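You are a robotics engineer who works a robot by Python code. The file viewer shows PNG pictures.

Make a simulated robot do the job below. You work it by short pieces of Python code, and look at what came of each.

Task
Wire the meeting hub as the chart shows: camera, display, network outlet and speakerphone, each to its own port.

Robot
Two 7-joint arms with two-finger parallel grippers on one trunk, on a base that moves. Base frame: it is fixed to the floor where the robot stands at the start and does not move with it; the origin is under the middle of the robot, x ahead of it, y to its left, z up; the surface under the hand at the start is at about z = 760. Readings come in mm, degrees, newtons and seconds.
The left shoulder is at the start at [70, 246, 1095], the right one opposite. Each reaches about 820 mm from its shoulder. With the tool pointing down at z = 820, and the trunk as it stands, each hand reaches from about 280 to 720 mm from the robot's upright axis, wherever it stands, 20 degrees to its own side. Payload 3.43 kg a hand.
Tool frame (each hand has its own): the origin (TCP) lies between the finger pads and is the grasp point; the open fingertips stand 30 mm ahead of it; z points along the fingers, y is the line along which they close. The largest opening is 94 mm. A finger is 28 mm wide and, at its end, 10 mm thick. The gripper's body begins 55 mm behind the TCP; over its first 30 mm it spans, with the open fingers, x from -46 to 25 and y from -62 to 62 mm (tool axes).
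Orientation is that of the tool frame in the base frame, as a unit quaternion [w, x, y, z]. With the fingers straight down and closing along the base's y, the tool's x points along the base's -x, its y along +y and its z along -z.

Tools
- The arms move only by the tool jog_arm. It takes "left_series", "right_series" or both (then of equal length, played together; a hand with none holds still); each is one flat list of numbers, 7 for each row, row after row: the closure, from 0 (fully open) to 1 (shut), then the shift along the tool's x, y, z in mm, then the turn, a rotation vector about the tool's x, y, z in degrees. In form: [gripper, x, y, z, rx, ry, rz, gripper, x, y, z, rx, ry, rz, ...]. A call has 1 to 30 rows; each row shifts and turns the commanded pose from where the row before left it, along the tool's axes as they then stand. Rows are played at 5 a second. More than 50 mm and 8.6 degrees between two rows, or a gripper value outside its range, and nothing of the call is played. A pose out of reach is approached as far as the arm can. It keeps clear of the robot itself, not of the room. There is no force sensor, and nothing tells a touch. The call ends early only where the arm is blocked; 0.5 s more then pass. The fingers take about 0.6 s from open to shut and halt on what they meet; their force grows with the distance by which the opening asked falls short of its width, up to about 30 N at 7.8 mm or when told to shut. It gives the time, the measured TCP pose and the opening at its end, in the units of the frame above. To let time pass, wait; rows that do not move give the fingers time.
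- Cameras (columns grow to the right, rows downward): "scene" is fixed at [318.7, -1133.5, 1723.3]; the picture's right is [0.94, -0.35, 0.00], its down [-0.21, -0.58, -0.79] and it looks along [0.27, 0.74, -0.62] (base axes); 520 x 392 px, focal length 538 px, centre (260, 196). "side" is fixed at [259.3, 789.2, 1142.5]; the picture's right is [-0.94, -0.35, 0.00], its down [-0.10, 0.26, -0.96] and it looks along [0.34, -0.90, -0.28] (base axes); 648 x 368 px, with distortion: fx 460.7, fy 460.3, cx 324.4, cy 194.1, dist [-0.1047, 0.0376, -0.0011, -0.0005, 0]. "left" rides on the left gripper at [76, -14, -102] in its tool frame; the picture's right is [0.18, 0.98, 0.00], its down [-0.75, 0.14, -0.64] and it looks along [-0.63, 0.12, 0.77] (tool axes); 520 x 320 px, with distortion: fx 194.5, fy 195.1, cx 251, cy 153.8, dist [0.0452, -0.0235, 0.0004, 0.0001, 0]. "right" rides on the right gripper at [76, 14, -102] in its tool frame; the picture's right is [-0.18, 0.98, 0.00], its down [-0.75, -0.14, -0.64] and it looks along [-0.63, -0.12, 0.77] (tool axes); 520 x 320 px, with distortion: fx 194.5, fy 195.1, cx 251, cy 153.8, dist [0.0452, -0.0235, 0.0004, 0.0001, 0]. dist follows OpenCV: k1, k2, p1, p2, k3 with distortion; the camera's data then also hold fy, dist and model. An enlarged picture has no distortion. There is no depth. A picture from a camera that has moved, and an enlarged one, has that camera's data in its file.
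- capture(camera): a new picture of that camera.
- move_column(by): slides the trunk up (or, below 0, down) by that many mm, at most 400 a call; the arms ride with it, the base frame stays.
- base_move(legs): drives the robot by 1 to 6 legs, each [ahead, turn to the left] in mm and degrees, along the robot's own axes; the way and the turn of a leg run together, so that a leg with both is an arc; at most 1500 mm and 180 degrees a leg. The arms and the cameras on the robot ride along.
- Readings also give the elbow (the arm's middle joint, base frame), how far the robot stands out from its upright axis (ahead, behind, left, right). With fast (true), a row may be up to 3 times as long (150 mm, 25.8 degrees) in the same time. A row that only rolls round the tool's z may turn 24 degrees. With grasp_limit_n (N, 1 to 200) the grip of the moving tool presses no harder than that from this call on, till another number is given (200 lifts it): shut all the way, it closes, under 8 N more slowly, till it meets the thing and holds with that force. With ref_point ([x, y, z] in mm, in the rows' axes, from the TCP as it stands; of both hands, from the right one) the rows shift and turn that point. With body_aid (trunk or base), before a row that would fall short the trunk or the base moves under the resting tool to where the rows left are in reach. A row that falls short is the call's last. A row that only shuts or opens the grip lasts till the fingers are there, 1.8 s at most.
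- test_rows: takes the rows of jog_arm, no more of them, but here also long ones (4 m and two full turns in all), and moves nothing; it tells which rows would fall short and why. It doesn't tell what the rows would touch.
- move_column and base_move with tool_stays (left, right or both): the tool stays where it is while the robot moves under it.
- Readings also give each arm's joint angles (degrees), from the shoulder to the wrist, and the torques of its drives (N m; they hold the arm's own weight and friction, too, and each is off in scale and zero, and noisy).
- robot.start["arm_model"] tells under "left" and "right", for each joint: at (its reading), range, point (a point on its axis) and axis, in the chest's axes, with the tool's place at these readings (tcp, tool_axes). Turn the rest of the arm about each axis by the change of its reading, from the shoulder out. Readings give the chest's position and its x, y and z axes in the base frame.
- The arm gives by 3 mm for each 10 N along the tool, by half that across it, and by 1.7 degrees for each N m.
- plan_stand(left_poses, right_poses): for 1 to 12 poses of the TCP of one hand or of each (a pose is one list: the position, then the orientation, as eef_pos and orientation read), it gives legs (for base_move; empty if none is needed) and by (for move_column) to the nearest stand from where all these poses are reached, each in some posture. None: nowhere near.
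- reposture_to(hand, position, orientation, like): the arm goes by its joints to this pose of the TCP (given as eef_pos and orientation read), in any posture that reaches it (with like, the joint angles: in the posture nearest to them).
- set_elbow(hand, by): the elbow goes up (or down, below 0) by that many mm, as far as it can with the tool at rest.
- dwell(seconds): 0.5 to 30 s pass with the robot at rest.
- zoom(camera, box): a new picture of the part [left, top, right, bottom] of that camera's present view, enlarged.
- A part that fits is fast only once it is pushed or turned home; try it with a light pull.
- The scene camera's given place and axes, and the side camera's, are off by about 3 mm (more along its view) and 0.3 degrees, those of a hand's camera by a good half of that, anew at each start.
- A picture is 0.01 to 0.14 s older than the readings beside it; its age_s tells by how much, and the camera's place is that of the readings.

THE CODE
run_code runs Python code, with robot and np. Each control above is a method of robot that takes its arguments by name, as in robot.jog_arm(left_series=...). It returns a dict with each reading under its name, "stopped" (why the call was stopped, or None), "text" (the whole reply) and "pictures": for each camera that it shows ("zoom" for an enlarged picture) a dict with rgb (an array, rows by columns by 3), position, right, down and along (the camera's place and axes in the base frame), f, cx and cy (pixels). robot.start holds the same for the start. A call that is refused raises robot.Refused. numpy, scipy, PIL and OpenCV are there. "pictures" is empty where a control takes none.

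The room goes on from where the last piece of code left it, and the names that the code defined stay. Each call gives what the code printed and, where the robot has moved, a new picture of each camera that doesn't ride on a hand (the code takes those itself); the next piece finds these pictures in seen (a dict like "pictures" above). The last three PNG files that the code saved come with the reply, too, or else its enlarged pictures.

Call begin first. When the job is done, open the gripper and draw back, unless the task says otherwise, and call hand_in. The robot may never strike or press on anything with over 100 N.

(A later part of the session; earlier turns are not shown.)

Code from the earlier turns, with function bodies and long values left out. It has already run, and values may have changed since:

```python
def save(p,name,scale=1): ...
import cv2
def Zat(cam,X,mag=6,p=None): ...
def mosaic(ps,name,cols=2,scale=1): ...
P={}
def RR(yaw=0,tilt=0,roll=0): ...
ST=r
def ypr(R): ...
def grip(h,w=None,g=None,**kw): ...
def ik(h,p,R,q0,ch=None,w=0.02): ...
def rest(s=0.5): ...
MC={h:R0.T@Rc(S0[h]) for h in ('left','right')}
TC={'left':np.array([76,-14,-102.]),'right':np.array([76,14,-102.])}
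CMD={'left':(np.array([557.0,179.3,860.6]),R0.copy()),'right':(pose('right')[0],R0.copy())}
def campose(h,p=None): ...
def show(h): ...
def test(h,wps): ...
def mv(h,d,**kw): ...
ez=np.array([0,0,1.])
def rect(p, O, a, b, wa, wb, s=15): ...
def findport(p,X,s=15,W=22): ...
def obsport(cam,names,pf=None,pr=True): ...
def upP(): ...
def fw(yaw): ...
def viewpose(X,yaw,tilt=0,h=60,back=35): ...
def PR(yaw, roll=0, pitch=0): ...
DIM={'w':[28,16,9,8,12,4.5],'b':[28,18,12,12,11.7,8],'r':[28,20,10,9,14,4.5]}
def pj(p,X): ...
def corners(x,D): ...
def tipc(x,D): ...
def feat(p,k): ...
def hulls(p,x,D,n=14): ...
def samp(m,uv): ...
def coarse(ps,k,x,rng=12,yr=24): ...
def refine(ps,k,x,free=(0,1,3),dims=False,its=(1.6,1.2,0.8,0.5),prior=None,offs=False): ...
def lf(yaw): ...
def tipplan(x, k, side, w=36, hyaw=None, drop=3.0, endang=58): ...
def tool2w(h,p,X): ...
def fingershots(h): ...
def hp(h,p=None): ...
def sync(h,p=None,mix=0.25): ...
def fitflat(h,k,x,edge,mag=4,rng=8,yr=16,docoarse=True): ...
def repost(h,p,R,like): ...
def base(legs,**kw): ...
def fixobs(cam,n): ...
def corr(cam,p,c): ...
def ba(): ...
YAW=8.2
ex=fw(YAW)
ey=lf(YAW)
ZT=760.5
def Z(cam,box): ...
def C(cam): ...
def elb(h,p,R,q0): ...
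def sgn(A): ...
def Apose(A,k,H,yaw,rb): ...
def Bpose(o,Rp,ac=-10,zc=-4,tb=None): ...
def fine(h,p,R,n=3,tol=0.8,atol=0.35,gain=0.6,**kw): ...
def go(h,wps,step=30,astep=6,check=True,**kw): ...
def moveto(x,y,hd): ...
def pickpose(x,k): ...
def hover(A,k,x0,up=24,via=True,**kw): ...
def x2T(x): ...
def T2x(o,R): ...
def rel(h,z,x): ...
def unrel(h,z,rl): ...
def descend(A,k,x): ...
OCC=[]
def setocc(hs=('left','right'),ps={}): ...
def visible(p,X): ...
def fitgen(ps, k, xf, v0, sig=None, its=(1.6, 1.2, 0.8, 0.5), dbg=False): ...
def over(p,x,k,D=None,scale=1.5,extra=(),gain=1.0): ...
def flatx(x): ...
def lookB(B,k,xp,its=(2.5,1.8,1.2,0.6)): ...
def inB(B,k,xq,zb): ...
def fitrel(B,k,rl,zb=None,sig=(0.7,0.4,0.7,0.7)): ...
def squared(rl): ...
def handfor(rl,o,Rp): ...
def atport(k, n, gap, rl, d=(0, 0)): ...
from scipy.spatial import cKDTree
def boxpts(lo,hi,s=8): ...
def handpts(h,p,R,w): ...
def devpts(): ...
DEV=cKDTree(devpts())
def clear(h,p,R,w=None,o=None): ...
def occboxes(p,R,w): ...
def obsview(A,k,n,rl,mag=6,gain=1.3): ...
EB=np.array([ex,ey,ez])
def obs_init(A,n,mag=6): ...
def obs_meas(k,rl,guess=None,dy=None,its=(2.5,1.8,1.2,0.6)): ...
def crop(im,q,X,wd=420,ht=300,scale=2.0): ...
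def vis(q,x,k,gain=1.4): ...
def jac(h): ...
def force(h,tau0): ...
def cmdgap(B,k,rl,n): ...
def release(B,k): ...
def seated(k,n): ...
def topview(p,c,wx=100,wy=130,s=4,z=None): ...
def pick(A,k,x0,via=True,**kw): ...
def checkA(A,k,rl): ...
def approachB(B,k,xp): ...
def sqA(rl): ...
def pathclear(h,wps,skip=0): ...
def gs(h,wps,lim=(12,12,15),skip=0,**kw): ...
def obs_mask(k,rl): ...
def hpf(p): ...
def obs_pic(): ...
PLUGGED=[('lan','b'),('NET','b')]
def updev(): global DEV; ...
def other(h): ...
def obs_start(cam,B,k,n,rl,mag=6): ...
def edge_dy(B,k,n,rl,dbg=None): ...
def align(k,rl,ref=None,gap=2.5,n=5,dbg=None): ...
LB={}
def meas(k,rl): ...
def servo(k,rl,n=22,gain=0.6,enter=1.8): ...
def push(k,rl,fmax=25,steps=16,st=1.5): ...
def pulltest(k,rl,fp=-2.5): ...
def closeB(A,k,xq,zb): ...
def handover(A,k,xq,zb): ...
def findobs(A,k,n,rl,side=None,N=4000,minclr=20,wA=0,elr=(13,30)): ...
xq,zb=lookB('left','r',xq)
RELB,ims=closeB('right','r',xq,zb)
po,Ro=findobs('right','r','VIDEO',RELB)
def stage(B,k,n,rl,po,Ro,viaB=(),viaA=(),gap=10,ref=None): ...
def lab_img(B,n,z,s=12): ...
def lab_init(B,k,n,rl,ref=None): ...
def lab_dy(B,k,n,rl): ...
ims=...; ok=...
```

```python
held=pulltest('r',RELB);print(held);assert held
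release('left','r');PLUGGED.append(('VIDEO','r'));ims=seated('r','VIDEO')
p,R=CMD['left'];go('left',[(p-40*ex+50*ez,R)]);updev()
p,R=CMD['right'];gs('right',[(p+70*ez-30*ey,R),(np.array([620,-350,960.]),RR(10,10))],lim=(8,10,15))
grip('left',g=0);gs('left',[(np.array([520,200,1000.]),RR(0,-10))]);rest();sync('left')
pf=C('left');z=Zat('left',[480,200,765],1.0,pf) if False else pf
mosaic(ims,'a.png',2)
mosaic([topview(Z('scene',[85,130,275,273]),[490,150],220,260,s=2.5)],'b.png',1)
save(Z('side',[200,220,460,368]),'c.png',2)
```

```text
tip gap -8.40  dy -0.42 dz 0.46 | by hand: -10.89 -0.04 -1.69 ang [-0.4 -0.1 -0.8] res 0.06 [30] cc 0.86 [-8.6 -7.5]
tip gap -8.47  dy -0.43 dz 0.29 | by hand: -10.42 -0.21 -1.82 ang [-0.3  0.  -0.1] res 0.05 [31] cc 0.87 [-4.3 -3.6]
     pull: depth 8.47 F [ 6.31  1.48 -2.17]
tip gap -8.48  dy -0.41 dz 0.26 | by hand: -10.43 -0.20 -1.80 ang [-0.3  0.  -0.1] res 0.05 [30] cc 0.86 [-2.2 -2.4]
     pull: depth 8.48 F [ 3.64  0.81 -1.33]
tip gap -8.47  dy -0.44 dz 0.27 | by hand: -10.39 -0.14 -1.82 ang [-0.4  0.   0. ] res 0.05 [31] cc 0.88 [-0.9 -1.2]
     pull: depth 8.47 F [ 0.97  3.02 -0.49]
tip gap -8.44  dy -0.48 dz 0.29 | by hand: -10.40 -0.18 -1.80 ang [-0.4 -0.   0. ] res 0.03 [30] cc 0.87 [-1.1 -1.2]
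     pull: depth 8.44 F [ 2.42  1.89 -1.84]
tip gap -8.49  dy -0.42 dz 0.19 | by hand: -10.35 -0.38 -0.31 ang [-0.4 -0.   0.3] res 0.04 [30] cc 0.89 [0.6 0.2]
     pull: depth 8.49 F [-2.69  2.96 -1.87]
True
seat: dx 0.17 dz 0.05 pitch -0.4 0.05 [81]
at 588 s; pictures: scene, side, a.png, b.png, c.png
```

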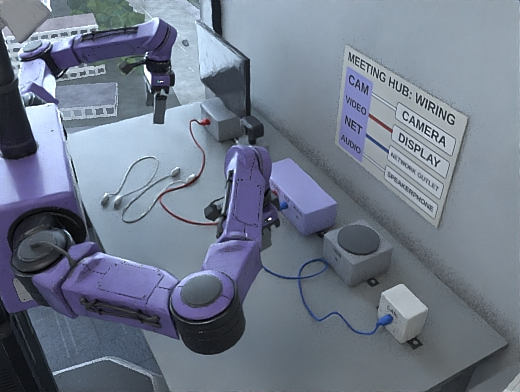

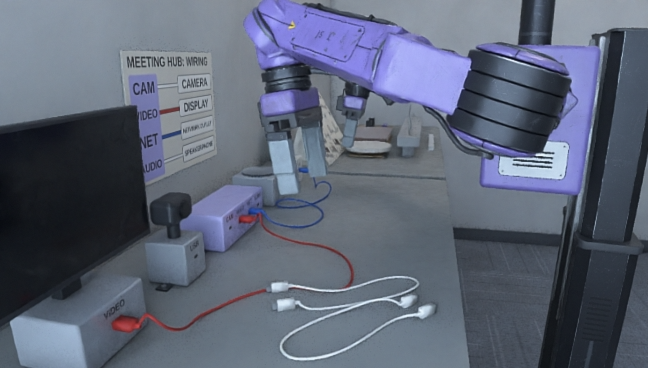

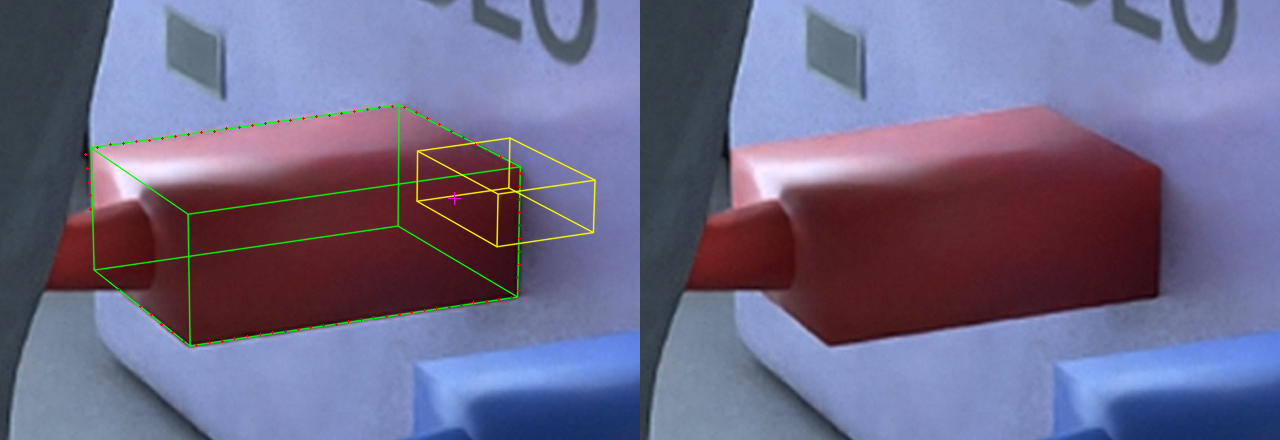

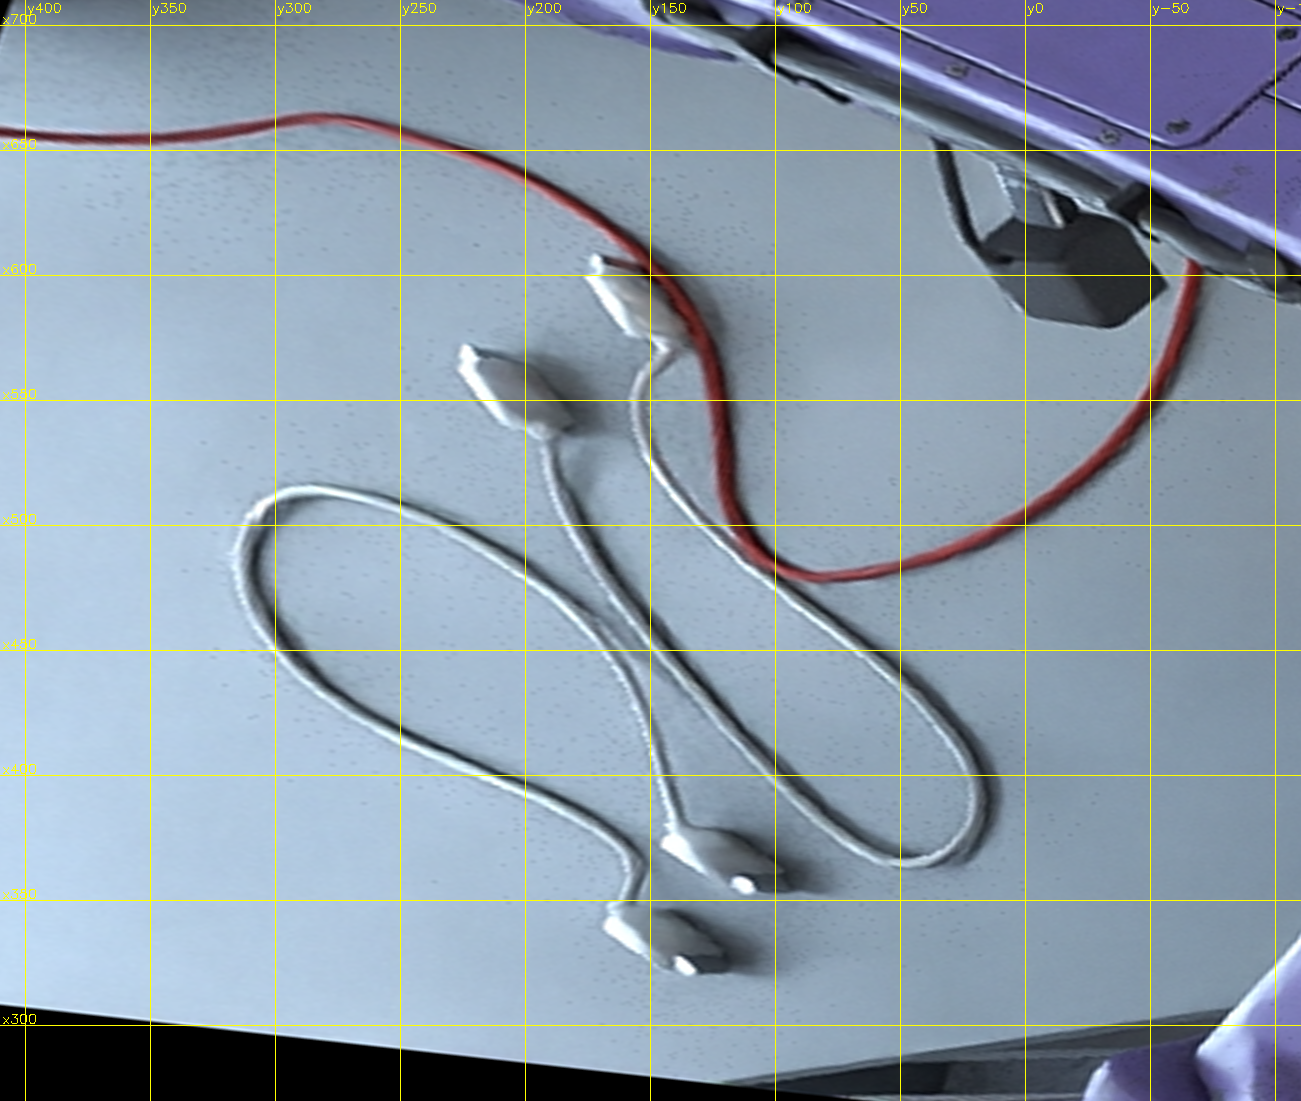

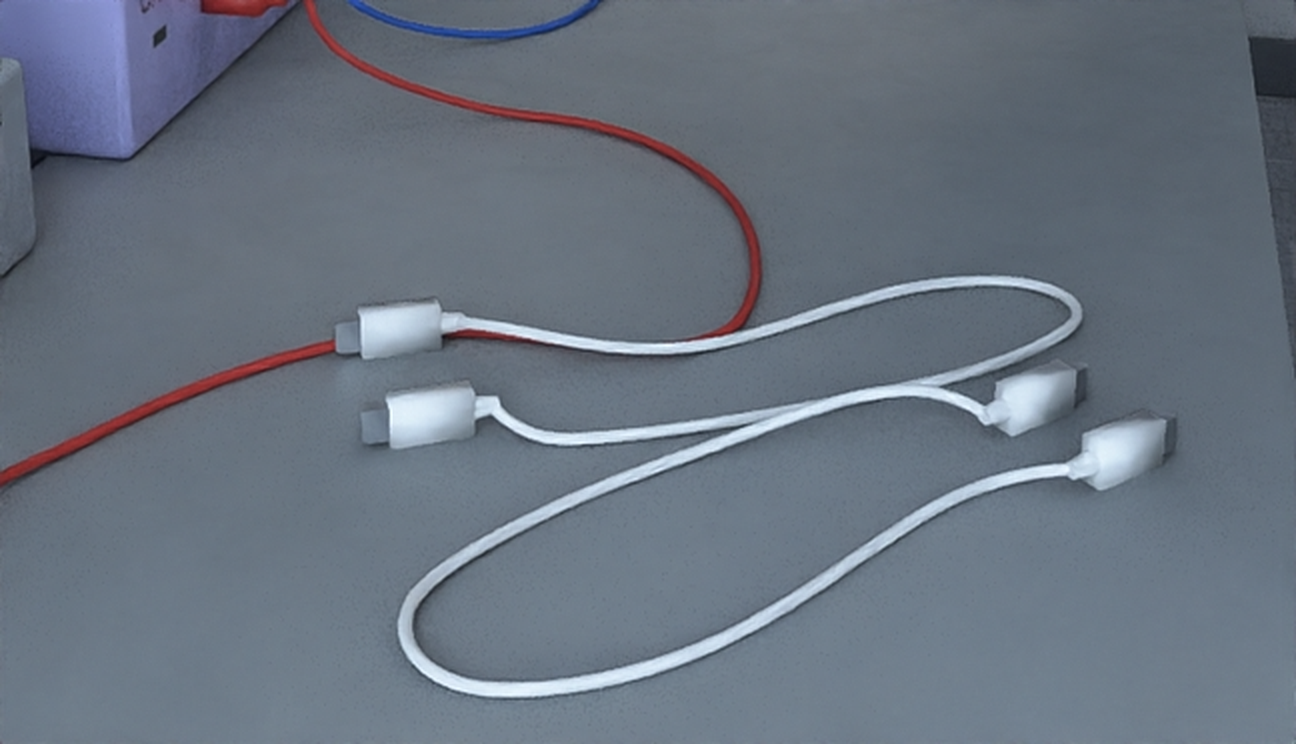

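```python
OCC.clear();TIPZ=7.0
x0=np.array([598,159,768.5,33,90,0.])
x,z=hover('left','w',x0,rng=10,yr=16)
mosaic([over(z,x,'w')],'a.png',1)
```

```text
plug [599.15 154.74 768.5   34.73  90.     0.  ] res 0.064
at 593 s; pictures: scene, side, a.png
```

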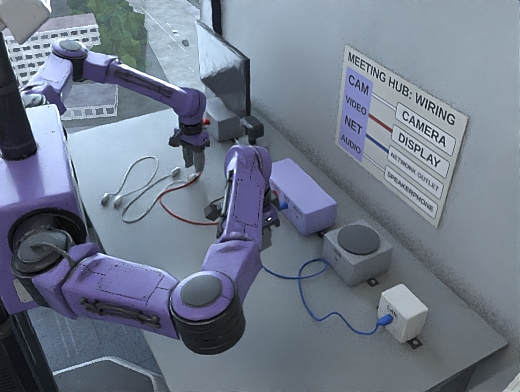

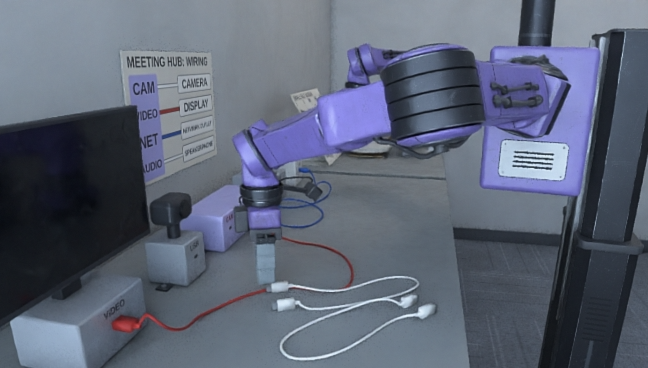

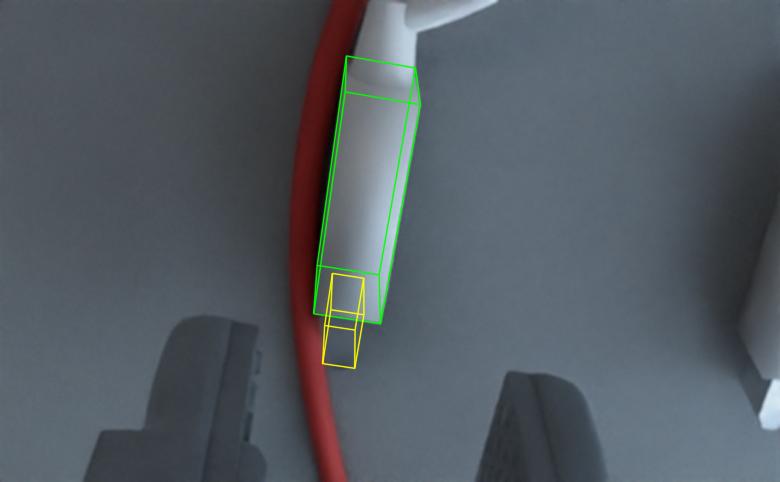

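```python
RELA,ims=pick('left','w',x,via=False);RELA=sqA(RELA)
z=Zat('left',CMD['left'][0]-30*ez,2);ims.append(z)
mosaic(ims,'a.png',2)
```

```text
plug [597.77 153.7  768.5   34.76  90.     0.  ] res 0.05
{'dev': 87, 'hand': 373, 'table': 7}
plug [599.21 153.54 768.5   34.51  90.     0.  ] 0.04888308538095268 hand [604.8  158.58 805.01] [34.59  0.09 -0.06]
plug [597.33 152.99 768.5   34.73  90.     0.  ] 0.03958708114043435 hand [603.64 157.61 795.33] rel [ 7.82 -0.28 26.83]
width 8.0
at 601 s; pictures: scene, side, a.png
```

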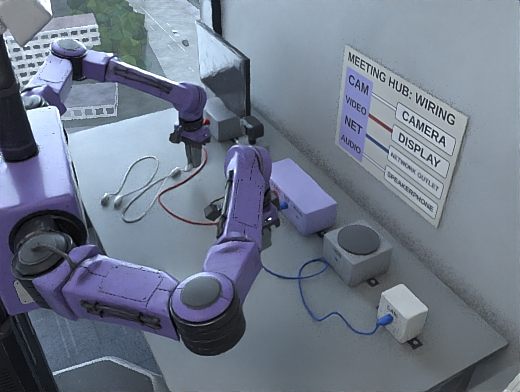

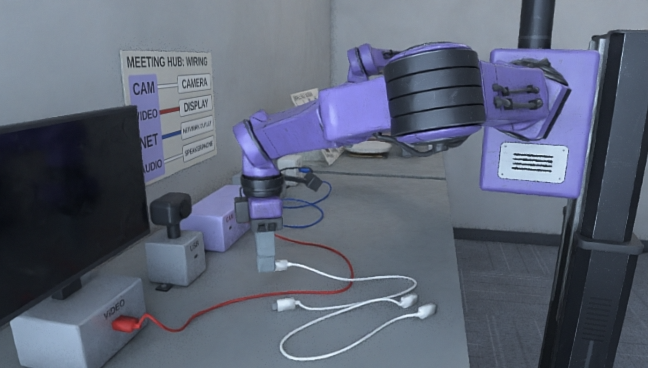

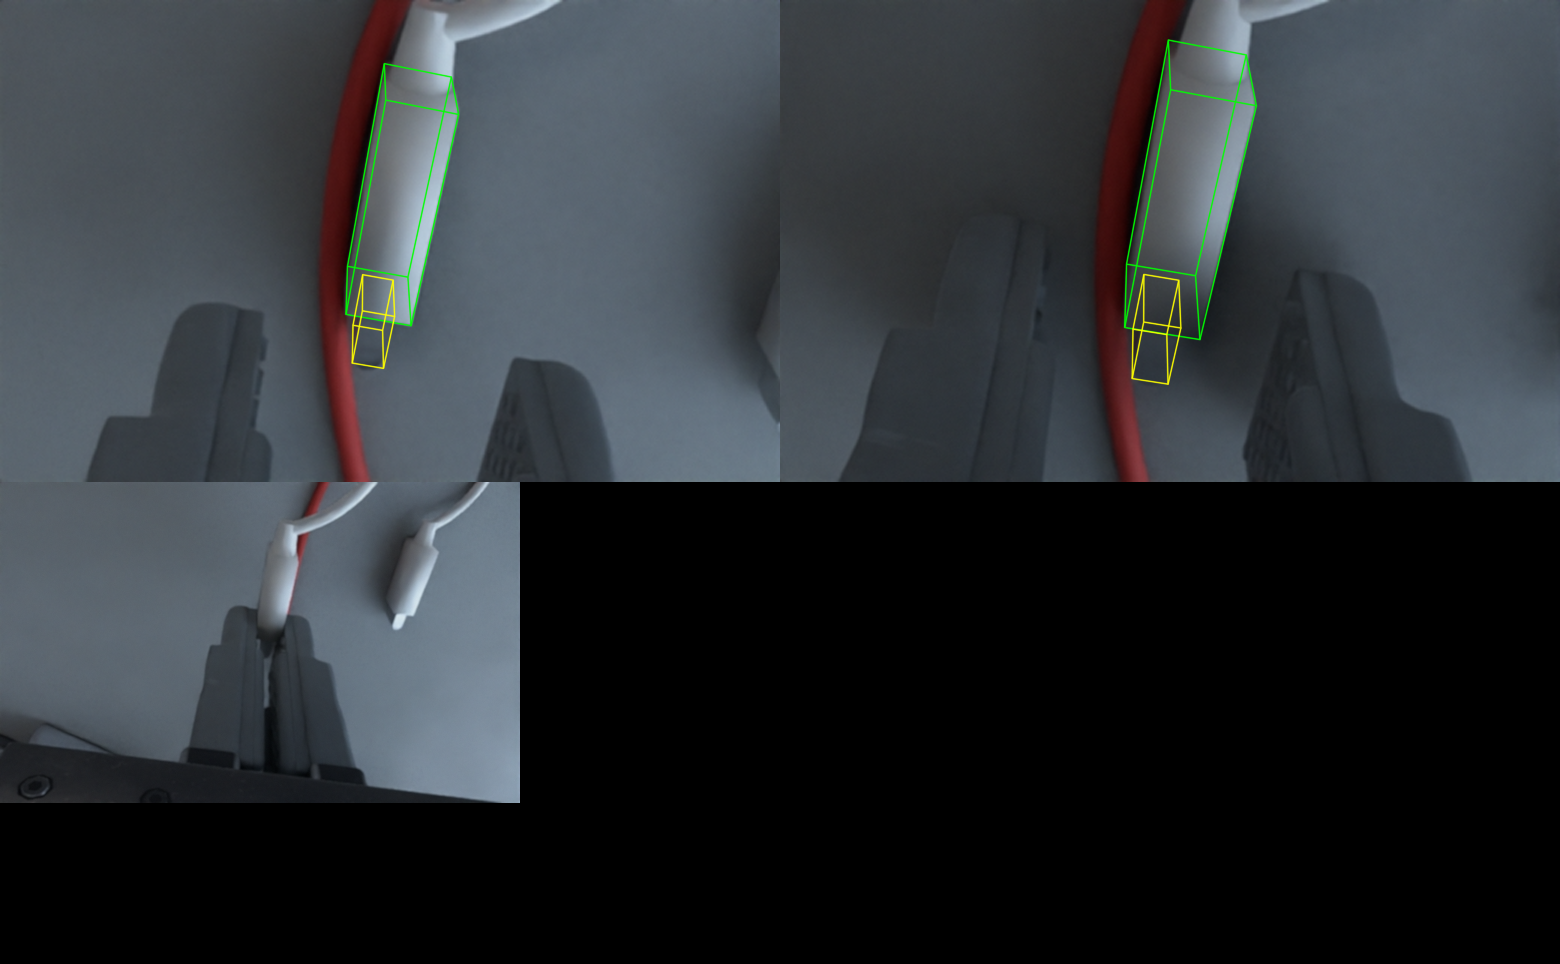

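```python
H=np.array([665,-170,885.])
pA,RA=Apose('left','w',H,0,15)
gs('right',[(np.array([600,-380,980.]),RR(0,15))])
gs('left',[(np.array([620,100,890.]),RR(25,0)),(np.array([650,-50,905.]),RR(5,0,-20)),(pA,RA)],step=20)
fine('left',pA,RA,n=1)
xp,im=checkA('left','w',RELA);ims=[im];print(xp)
pB,RB=Bpose(*x2T(xp));print(pathclear('right',[(pB-80*RB[:,2],RB)]))
xq,zb=approachB('right','w',xp);ims.append(over(zb,xq,'w',gain=1.3))
mosaic(ims+[np.clip(zb['rgb']*1.3,0,255)],'a.png',2)
```

```text
[ 664.73 -167.04  886.26    0.12   14.79   -0.02]
[198.15  63.08 179.91]
seen by right offset [-1.08  0.64 -1.88] res 0.059 [48]
at 615 s; pictures: scene, side, a.png
```

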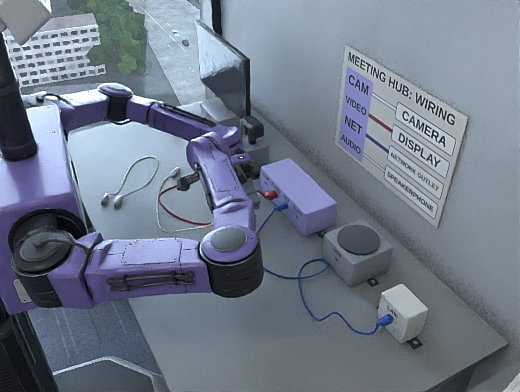

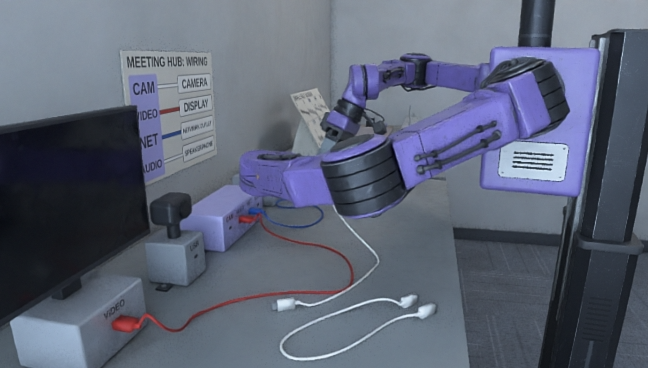

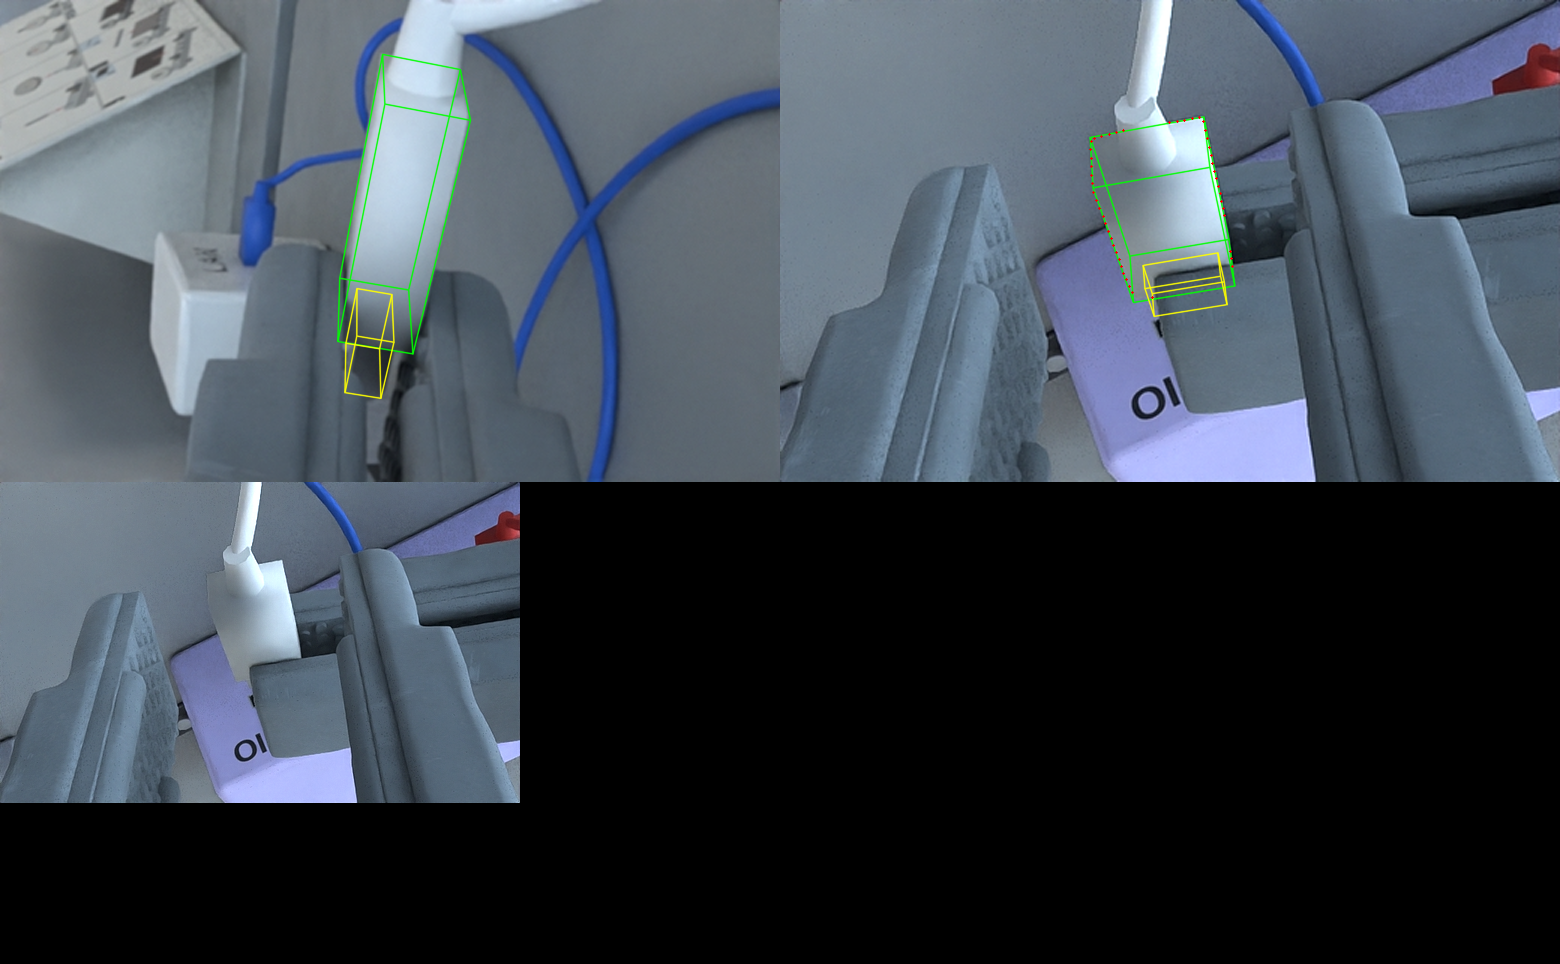

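```python
RELB,ims=handover('left','w',xq,zb)
mosaic(ims,'a.png',2)
po,Ro=findobs('left','w','AUDIO',RELB,elr=(17,30))
pA,RA=CMD['left'];grip('left',g=0.97)
gs('left',[(pA-60*RA[:,2]-15*ex,RA)],lim=(10,5,15))
ims=stage('right','w','AUDIO',RELB,po,Ro,viaA=[(np.array([665,-45,905.]),RR(-45,15,-35))])
mosaic(ims,'b.png',2)
```

```text
seen by right offset [-1.96 -1.71 -0.63] res 0.114 [63]
seen by right offset [-1.4   0.8  -0.12] res 0.173 [51]
corner in plug frame [-6.07 -0.76 -1.91] angles [-0.51 21.94 -0.16]
corner [-6.07 -0.76 -1.91]
seen by right offset [-0.79  0.28  1.17] res 0.141 [51]
corner [-7.44 -0.48 -4.12]
seen by right offset [1.48 0.56 0.57] res 0.083 [52]
corner [-13.37  -0.9   -5.35]
seen by right offset [2.17 0.63 0.79] res 0.073 [50]
corner [-11.26  -0.35  -4.58]
width 15.0
rel change [-0.02  0.    0.39  0.65] res 0.131 [15]
[-26.18   0.    30.34] 15.0
observer [697.38 -79.27 853.55] [-86.73  33.38   0.  ] az,el,d [ 68.  21. 251.] [100.  43.  65.  91. -39. -57. -42.]
Traceback (most recent call last):
  File "code78", line 7, in <module>
    ims=stage('right','w','AUDIO',RELB,po,Ro,viaA=[(np.array([665,-45,905.]),RR(-45,15,-35))])
  File "code72", line 6, in stage
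    gs(A,list(viaA)+[(po+40*ez,Ro),(po,Ro)],step=25);rest();sync(A)
    ~~^^^^^^^^^^^^^^^^^^^^^^^^^^^^^^^^^^^^^^^^^^^^^^
  File "code49", line 15, in gs
    if (m<np.array(lim)).any(): raise Exception('clearance dev,hand,table %s'%m)
                                ^^^^^^^^^^^^^^^^^^^^^^^^^^^^^^^^^^^^^^^^^^^^^^^^
Exception: clearance dev,hand,table [31.79  6.03 60.3 ]
at 631 s; pictures: scene, side, a.png
```

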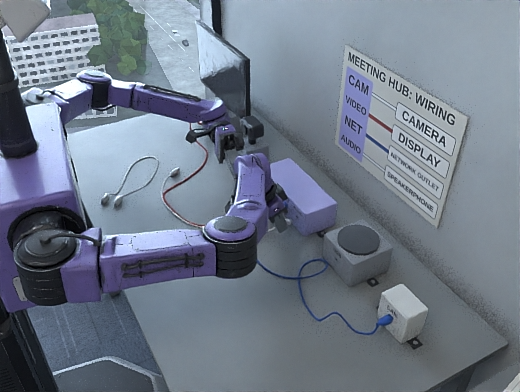

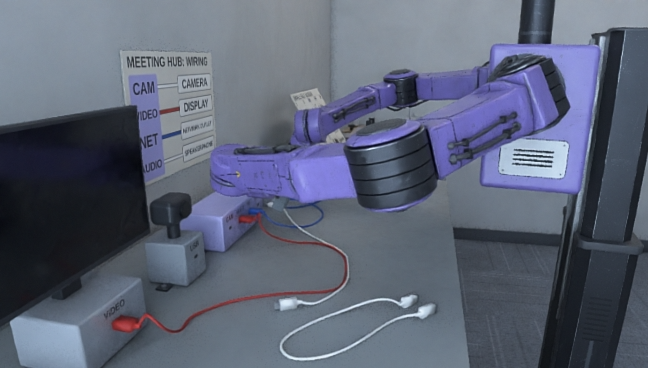

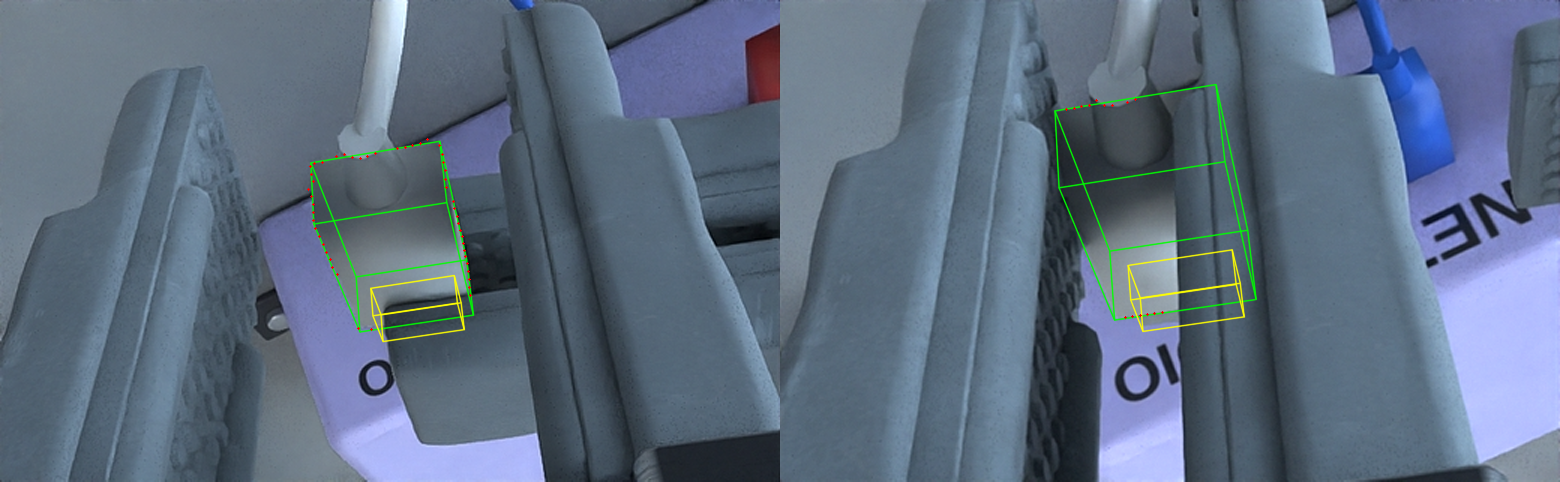

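```python
def stage(B,k,n,rl,po,Ro,viaB=(),viaA=(),gap=10,ref=None,moveB=True):
    A=other(B);grip(A,g=0.97)
    p,R=atport(k,n,gap,rl)
    if moveB: gs(B,list(viaB)+[(p-35*ex+35*ez,R),(p-12*ex,R)],lim=(10,8,15),step=20)
    gs(A,list(viaA)+[(po-40*Ro[:,2],Ro),(po,Ro)],step=25);rest();sync(A)
    fine(B,p,R,step=8)
    obs_start(A,B,k,n,rl)
    dbg=[];print('edge',edge_dy(B,k,n,rl,dbg))
    im=lab_init(B,k,n,rl,ref)
    d,q,x=meas(k,rl);return vis(q,x,k)+[im]+dbg
ims=stage('right','w','AUDIO',RELB,po,Ro,viaA=[(np.array([665,-35,905.]),RR(-45,15,-35))],moveB=False)
mosaic(ims,'b.png',2)
```

```text
port seen off by [0.   1.52 1.4 ] size 13.4 x 5.8
edge (np.float64(0.8939519008021416), np.float64(0.010463968206725127))
label ref: port off 0.01
tip gap 8.21  dy 0.90 dz 0.04 | by hand: 9.81 0.90 0.84 ang [-0.1 -0.1  0.1] res 0.04 [36] cc 1.00 [0. 0.]
at 641 s; pictures: scene, side, b.png
```

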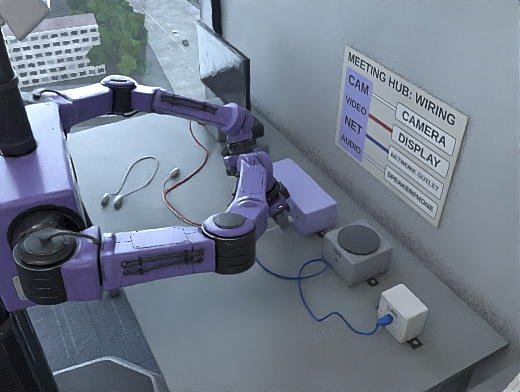

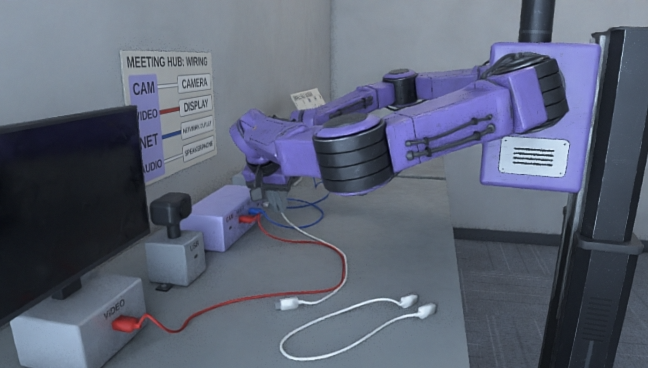

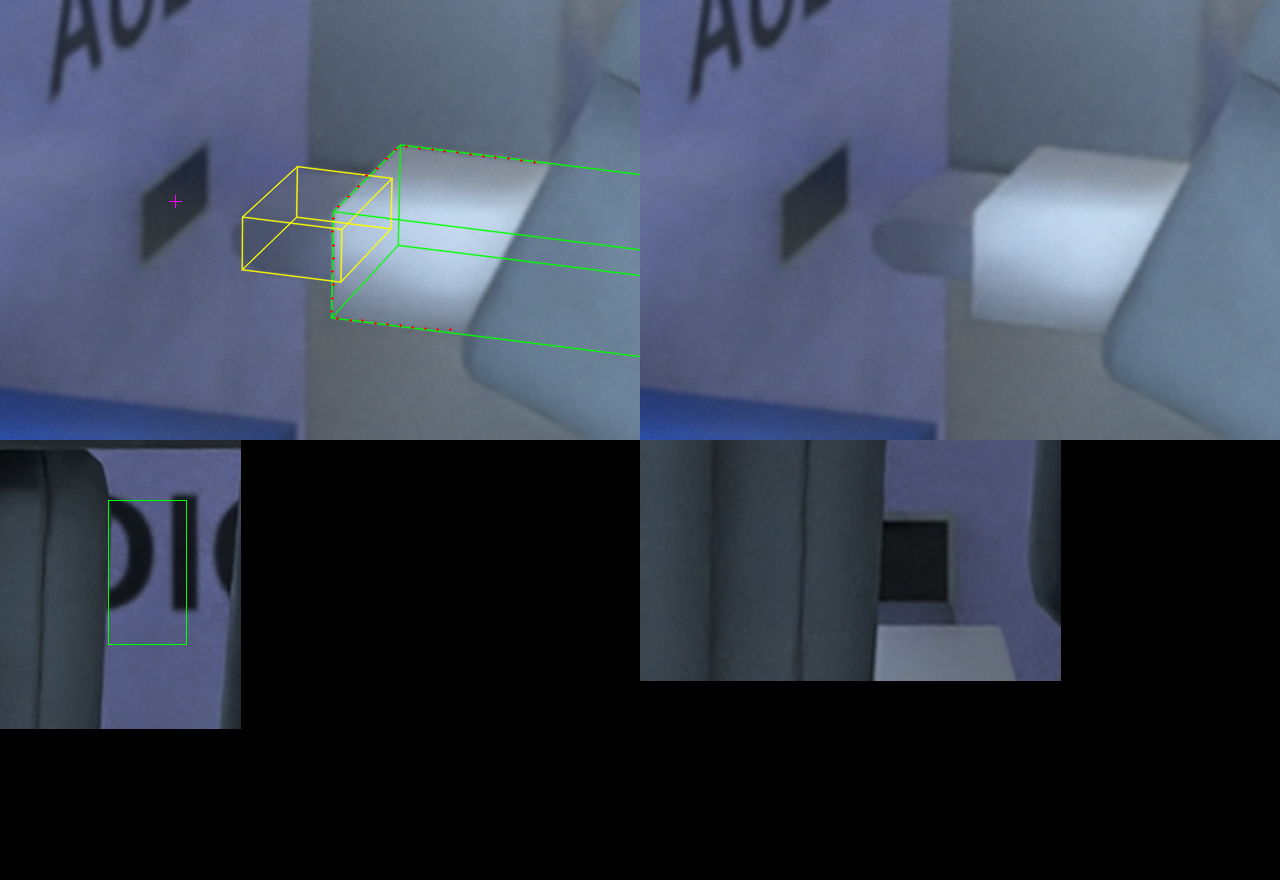

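```python
DIM['w'][3]=8.8
def lab_init(B,k,n,rl,ref=None):
    if ref:
        zr=Zat(B,P[ref],6);dd,_=findport(zr,P[ref]);off=ey@(dd['X']-P[ref])
    else: off=edge_dy(B,k,n,rl)[1]
    z=Zat(B,P[n]+16*ez,6);g,im=lab_img(B,n,z);s=12
    a0,a1=(7,14.5) if k=='r' else (10.5,16.8)
    LB.update(off=off,t=g[5*s:17*s,int(a0*s):int(a1*s)].copy(),o=(5*s,int(a0*s)));print('label ref: port off %.2f'%off)
    im=im.astype(np.uint8).copy();cv2.rectangle(im,(int(a0*s),5*s),(int(a1*s),17*s),(0,255,0));return im
lab_init('right','w','AUDIO',RELB)
ok,ims=servo('w',RELB)
if ok:
    ok,im=push('w',RELB);ims+=im
mosaic(ims,'a.png',2)
```

```text
label ref: port off 0.01
tip gap 7.42  dy 0.89 dz 0.04 | by hand: 9.01 0.90 0.84 ang [-0.1 -0.1  0.1] res 0.03 [36] cc 1.00 [0. 0.]
tip gap 5.31  dy -0.03 dz -0.64 | by hand: 6.75 -0.10 -0.07 ang [-0.  -0.   0.1] res 0.04 [35] cc 1.00 [-0.1 -0.1]
tip gap 3.38  dy -0.86 dz -0.94 | by hand: 5.01 -0.01 -0.01 ang [-0.1 -0.   0.1] res 0.04 [32] cc 1.00 [-0.1 -0.1]
tip gap 2.58  dy 0.40 dz 0.49 | by hand: 4.60 -0.17 2.05 ang [-0.1  0.   0.2] res 0.04 [34] cc 1.00 [-0.1 -0.1]
tip gap 1.60  dy -0.14 dz 0.13 | by hand: 2.92 -0.21 1.08 ang [-0.2 -0.1  0.1] res 0.07 [33] cc 1.00 [-0.  -0.1]
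tip gap 1.42  dy -0.12 dz -1.16 | by hand: 2.31 -0.27 0.32 ang [-0.1  0.   0.2] res 0.04 [30] cc 0.99 [-0.1 -0.1]
tip gap 1.36  dy 0.30 dz -0.25 | by hand: 3.94 -0.19 0.88 ang [-0.1 -0.   0.1] res 0.03 [33] cc 1.00 [-0.  -0.1]
tip gap -0.13  dy 0.53 dz 0.18 | by hand: 0.11 1.38 0.94 ang [-0.1  0.   0. ] res 0.07 [34] cc 0.99 [-0.1 -1. ]
tip gap -0.86  dy 0.41 dz 0.19 | by hand: -0.03 1.08 1.46 ang [-0.1  0.  -0.1] res 0.04 [34] cc 0.99 [ 1.1 -0.8]
tip gap -1.74  dy 0.14 dz 0.24 | by hand: -0.29 -0.18 0.71 ang [-0.   0.2 -0.2] res 0.02 [34] cc 0.97 [ 1.4 -1.2]
tip gap -2.00  dy 0.05 dz 0.30 | by hand: -0.59 -0.35 0.68 ang [ 0.   0.2 -0.2] res 0.02 [34] cc 0.99 [ 2.  -1.7]
entered [ 4.39 -1.2   0.5 ]
tip gap -2.92  dy 0.28 dz 0.36 | by hand: -1.38 0.38 1.38 ang [-0.   0.  -0.2] res 0.06 [32] cc 0.99 [ 2.9 -2.4]
     depth 2.92 F [ 6.64 -0.29  0.43] cmd -3.0
tip gap -3.49  dy 0.32 dz 0.33 | by hand: -2.03 0.41 1.42 ang [-0.1 -0.  -0.1] res 0.04 [33] cc 0.97 [ 5.2 -3.7]
     depth 3.49 F [ 8.85  1.21 -1.31] cmd -4.5
tip gap -4.19  dy 0.55 dz 0.39 | by hand: -2.24 1.32 1.70 ang [-0.   0.1 -0.1] res 0.06 [32] cc 0.97 [ 5.3 -4. ]
     depth 4.19 F [ 7.82  0.36 -0.62] cmd -6.0
tip gap -4.62  dy 0.42 dz 0.39 | by hand: -3.62 0.35 1.75 ang [-0.1 -0.  -0.3] res 0.05 [32] cc 0.95 [ 6.4 -4.8]
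     depth 4.62 F [12.02  1.58  0.45] cmd -7.5
tip gap -7.64  dy 0.42 dz 0.33 | by hand: -6.01 1.10 0.98 ang [-0.  -0.  -0.3] res 0.06 [31] cc 0.98 [ 5.1 -3.9]
     depth 7.64 F [ 8.82 -0.14 -0.42] cmd -9.0
tip gap -8.66  dy 0.54 dz 0.34 | by hand: -6.67 -0.11 1.92 ang [-0.  -0.  -0.3] res 0.06 [34] cc 0.97 [ 6.1 -4.6]
     depth 8.66 F [10.02  1.15 -0.93] cmd -10.5
tip gap -8.69  dy 0.55 dz 0.44 | by hand: -6.82 1.40 0.91 ang [-0.2 -0.  -0.4] res 0.06 [32] cc 0.94 [ 8.7 -6.7]
     depth 8.69 F [12.69  0.57  0.08] cmd -12.0
tip gap -8.78  dy 0.40 dz 0.42 | by hand: -8.05 0.32 0.61 ang [-0.   0.1 -0.7] res 0.09 [33] cc 0.94 [ 8.6 -7. ]
     depth 8.78 F [16.2   0.43  1.27] cmd -13.5
home
at 661 s; pictures: scene, side, a.png
```

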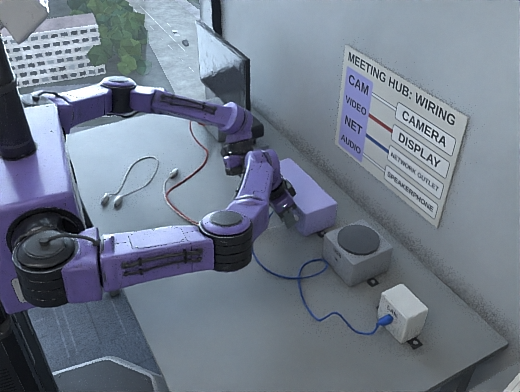

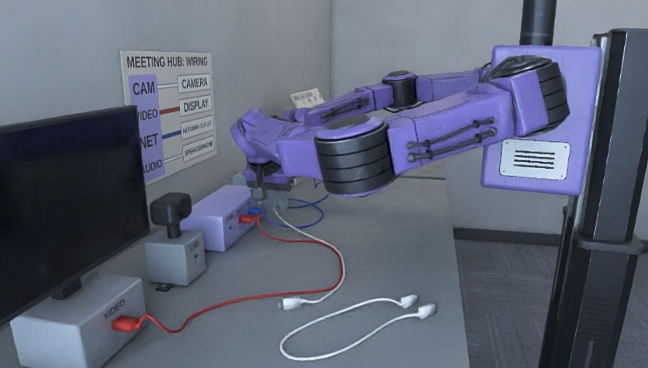

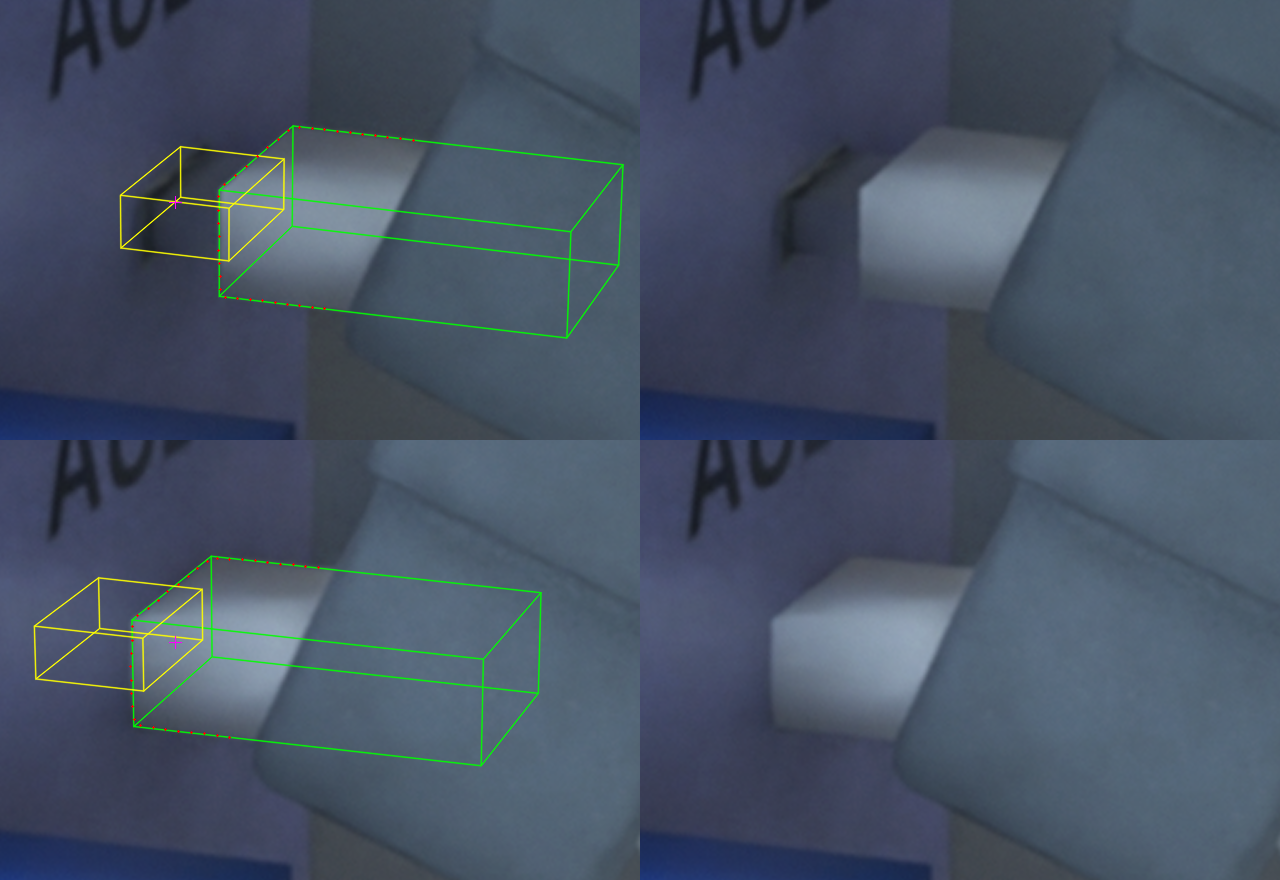

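```python
held=pulltest('w',RELB);print(held);assert held
release('right','w');PLUGGED.append(('AUDIO','w'));ims=seated('w','AUDIO')
p,R=CMD['left'];gs('left',[(p-60*R[:,2]-20*ex,R),(np.array([600,100,930.]),RR(10,10))],lim=(10,8,15))
p,R=CMD['right'];go('right',[(p-40*ex+50*ez,R)]);updev();gs('right',[(np.array([600,-380,980.]),RR(0,15))])
OCC.clear();grip('left',g=0);gs('left',[(np.array([545,185,860.]),RR(35,0))]);rest();sync('left')
z=Zat('left',[540,185,768],1.6)
mosaic(ims+[topview(z,[530,180],55,80,z=768),Zat('side',[530,180,770],4)],'a.png',2)
```

```text
tip gap -8.78  dy 0.40 dz 0.44 | by hand: -8.05 0.32 0.61 ang [-0.   0.1 -0.7] res 0.06 [33] cc 0.94 [ 8.6 -7. ]
tip gap -8.78  dy 0.47 dz 0.24 | by hand: -7.39 0.81 0.90 ang [ 0.   0.  -0.3] res 0.06 [33] cc 0.96 [ 1.4 -1.6]
     pull: depth 8.78 F [ 5.42 -1.48  0.95]
tip gap -8.94  dy 0.26 dz 0.15 | by hand: -8.16 1.85 1.95 ang [ 0.   0.  -0.1] res 0.06 [32] cc 0.98 [ 1. -1.]
     pull: depth 8.94 F [ 3.42 -1.74  0.9 ]
tip gap -8.92  dy 0.27 dz 0.18 | by hand: -8.08 1.87 1.98 ang [ 0.   0.  -0.1] res 0.06 [32] cc 0.98 [ 1. -1.]
     pull: depth 8.92 F [ 2.82 -1.89  1.28]
tip gap -8.88  dy 0.40 dz 0.27 | by hand: -7.26 0.58 0.33 ang [0.1 0.1 0. ] res 0.07 [33] cc 0.96 [-1.4  0.4]
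     pull: depth 8.88 F [-1.18 -3.23  0.44]
tip gap -8.87  dy 0.50 dz 0.22 | by hand: -7.30 0.93 1.64 ang [0.  0.1 0.2] res 0.07 [34] cc 0.97 [-2.3  1.2]
     pull: depth 8.87 F [-3.12 -2.49  0.13]
True
seat: dx 0.15 dz 0.03 pitch 0.0 0.06 [75]
at 681 s; pictures: scene, side, a.png
```

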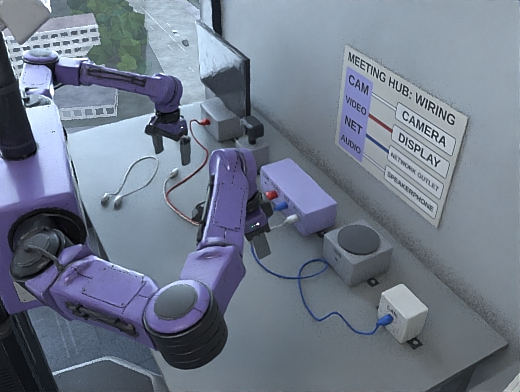

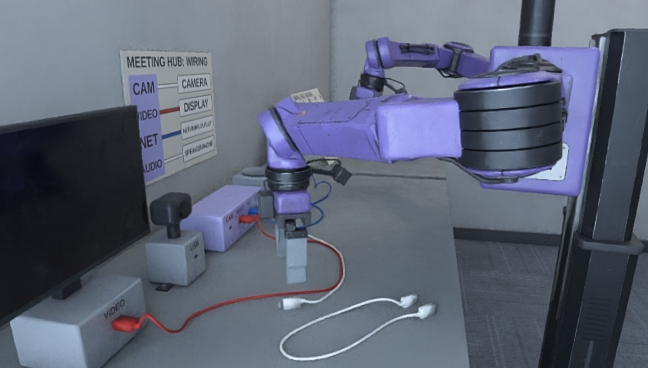

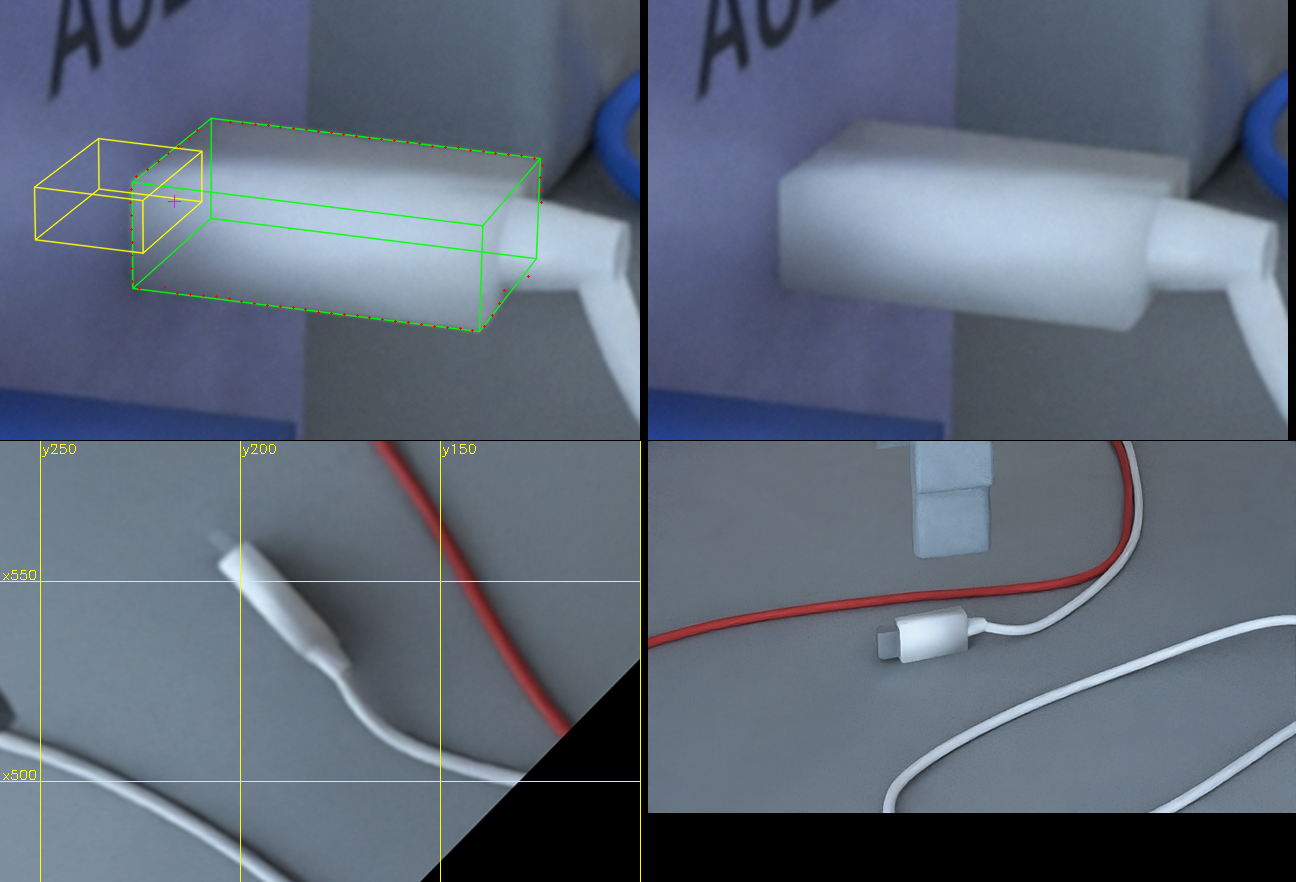

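```python
TIPZ=3.0
XP0=None
def lookB(B,k,xp,its=(2.5,1.8,1.2,0.6)):
    zb=Zat(B,xp[:3]-12*fw(xp[3]),4);setocc(ps={B:zb})
    v,e,n=fitgen([zb],k,lambda v,q:xp+np.r_[v,0,0,0],np.zeros(3),sig=[1.5]*3,its=its)
    x=xp+np.r_[v,0,0,0]
    if k=='w' and XP0 is not None:
        r_=x[:3]-14*fw(x[3])-zb['position'];r_/=np.linalg.norm(r_);x[:3]-=0.65*r_*(r_@(x[:3]-XP0[:3]))
    print('seen by',B,'offset',x[:3]-(XP0 if XP0 is not None else xp)[:3],'res',round(e,3),n);return x,zb
RELA,ims=pick('left','w',[553,200,768.5,43,90,0],via=False);RELA=sqA(RELA)
H=np.array([670,-205,885.])
pA,RA=Apose('left','w',H,0,15)
gs('left',[(np.array([570,130,890.]),RR(30,0)),(np.array([640,-60,910.]),RR(5,0,-20)),(pA,RA)],step=20)
fine('left',pA,RA,n=1)
xp,im=checkA('left','w',RELA);ims.append(im);print(xp);XP0=xp.copy()
xq,zb=approachB('right','w',xp);ims.append(over(zb,xq,'w',gain=1.3))
mosaic(ims,'a.png',2)
```

```text
plug [553.25 197.97 768.5   42.13  90.     0.  ] res 0.033
{'dev': 125, 'hand': 438, 'table': 3}
plug [553.65 198.69 768.5   42.16  90.     0.  ] 0.058294141635503935 hand [558.2  201.54 800.37] [42.03  0.16 -0.18]
plug [555.07 198.42 768.5   42.02  90.     0.  ] 0.032949145036085745 hand [559.63 203.08 794.  ] rel [ 6.46 -0.47 25.51]
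width 8.0
[ 669.82 -203.77  883.95    0.14   15.04   -0.09]
seen by right offset [ 0.26 -0.7   0.37] res 0.065 [39]
at 703 s; pictures: scene, side, a.png
```

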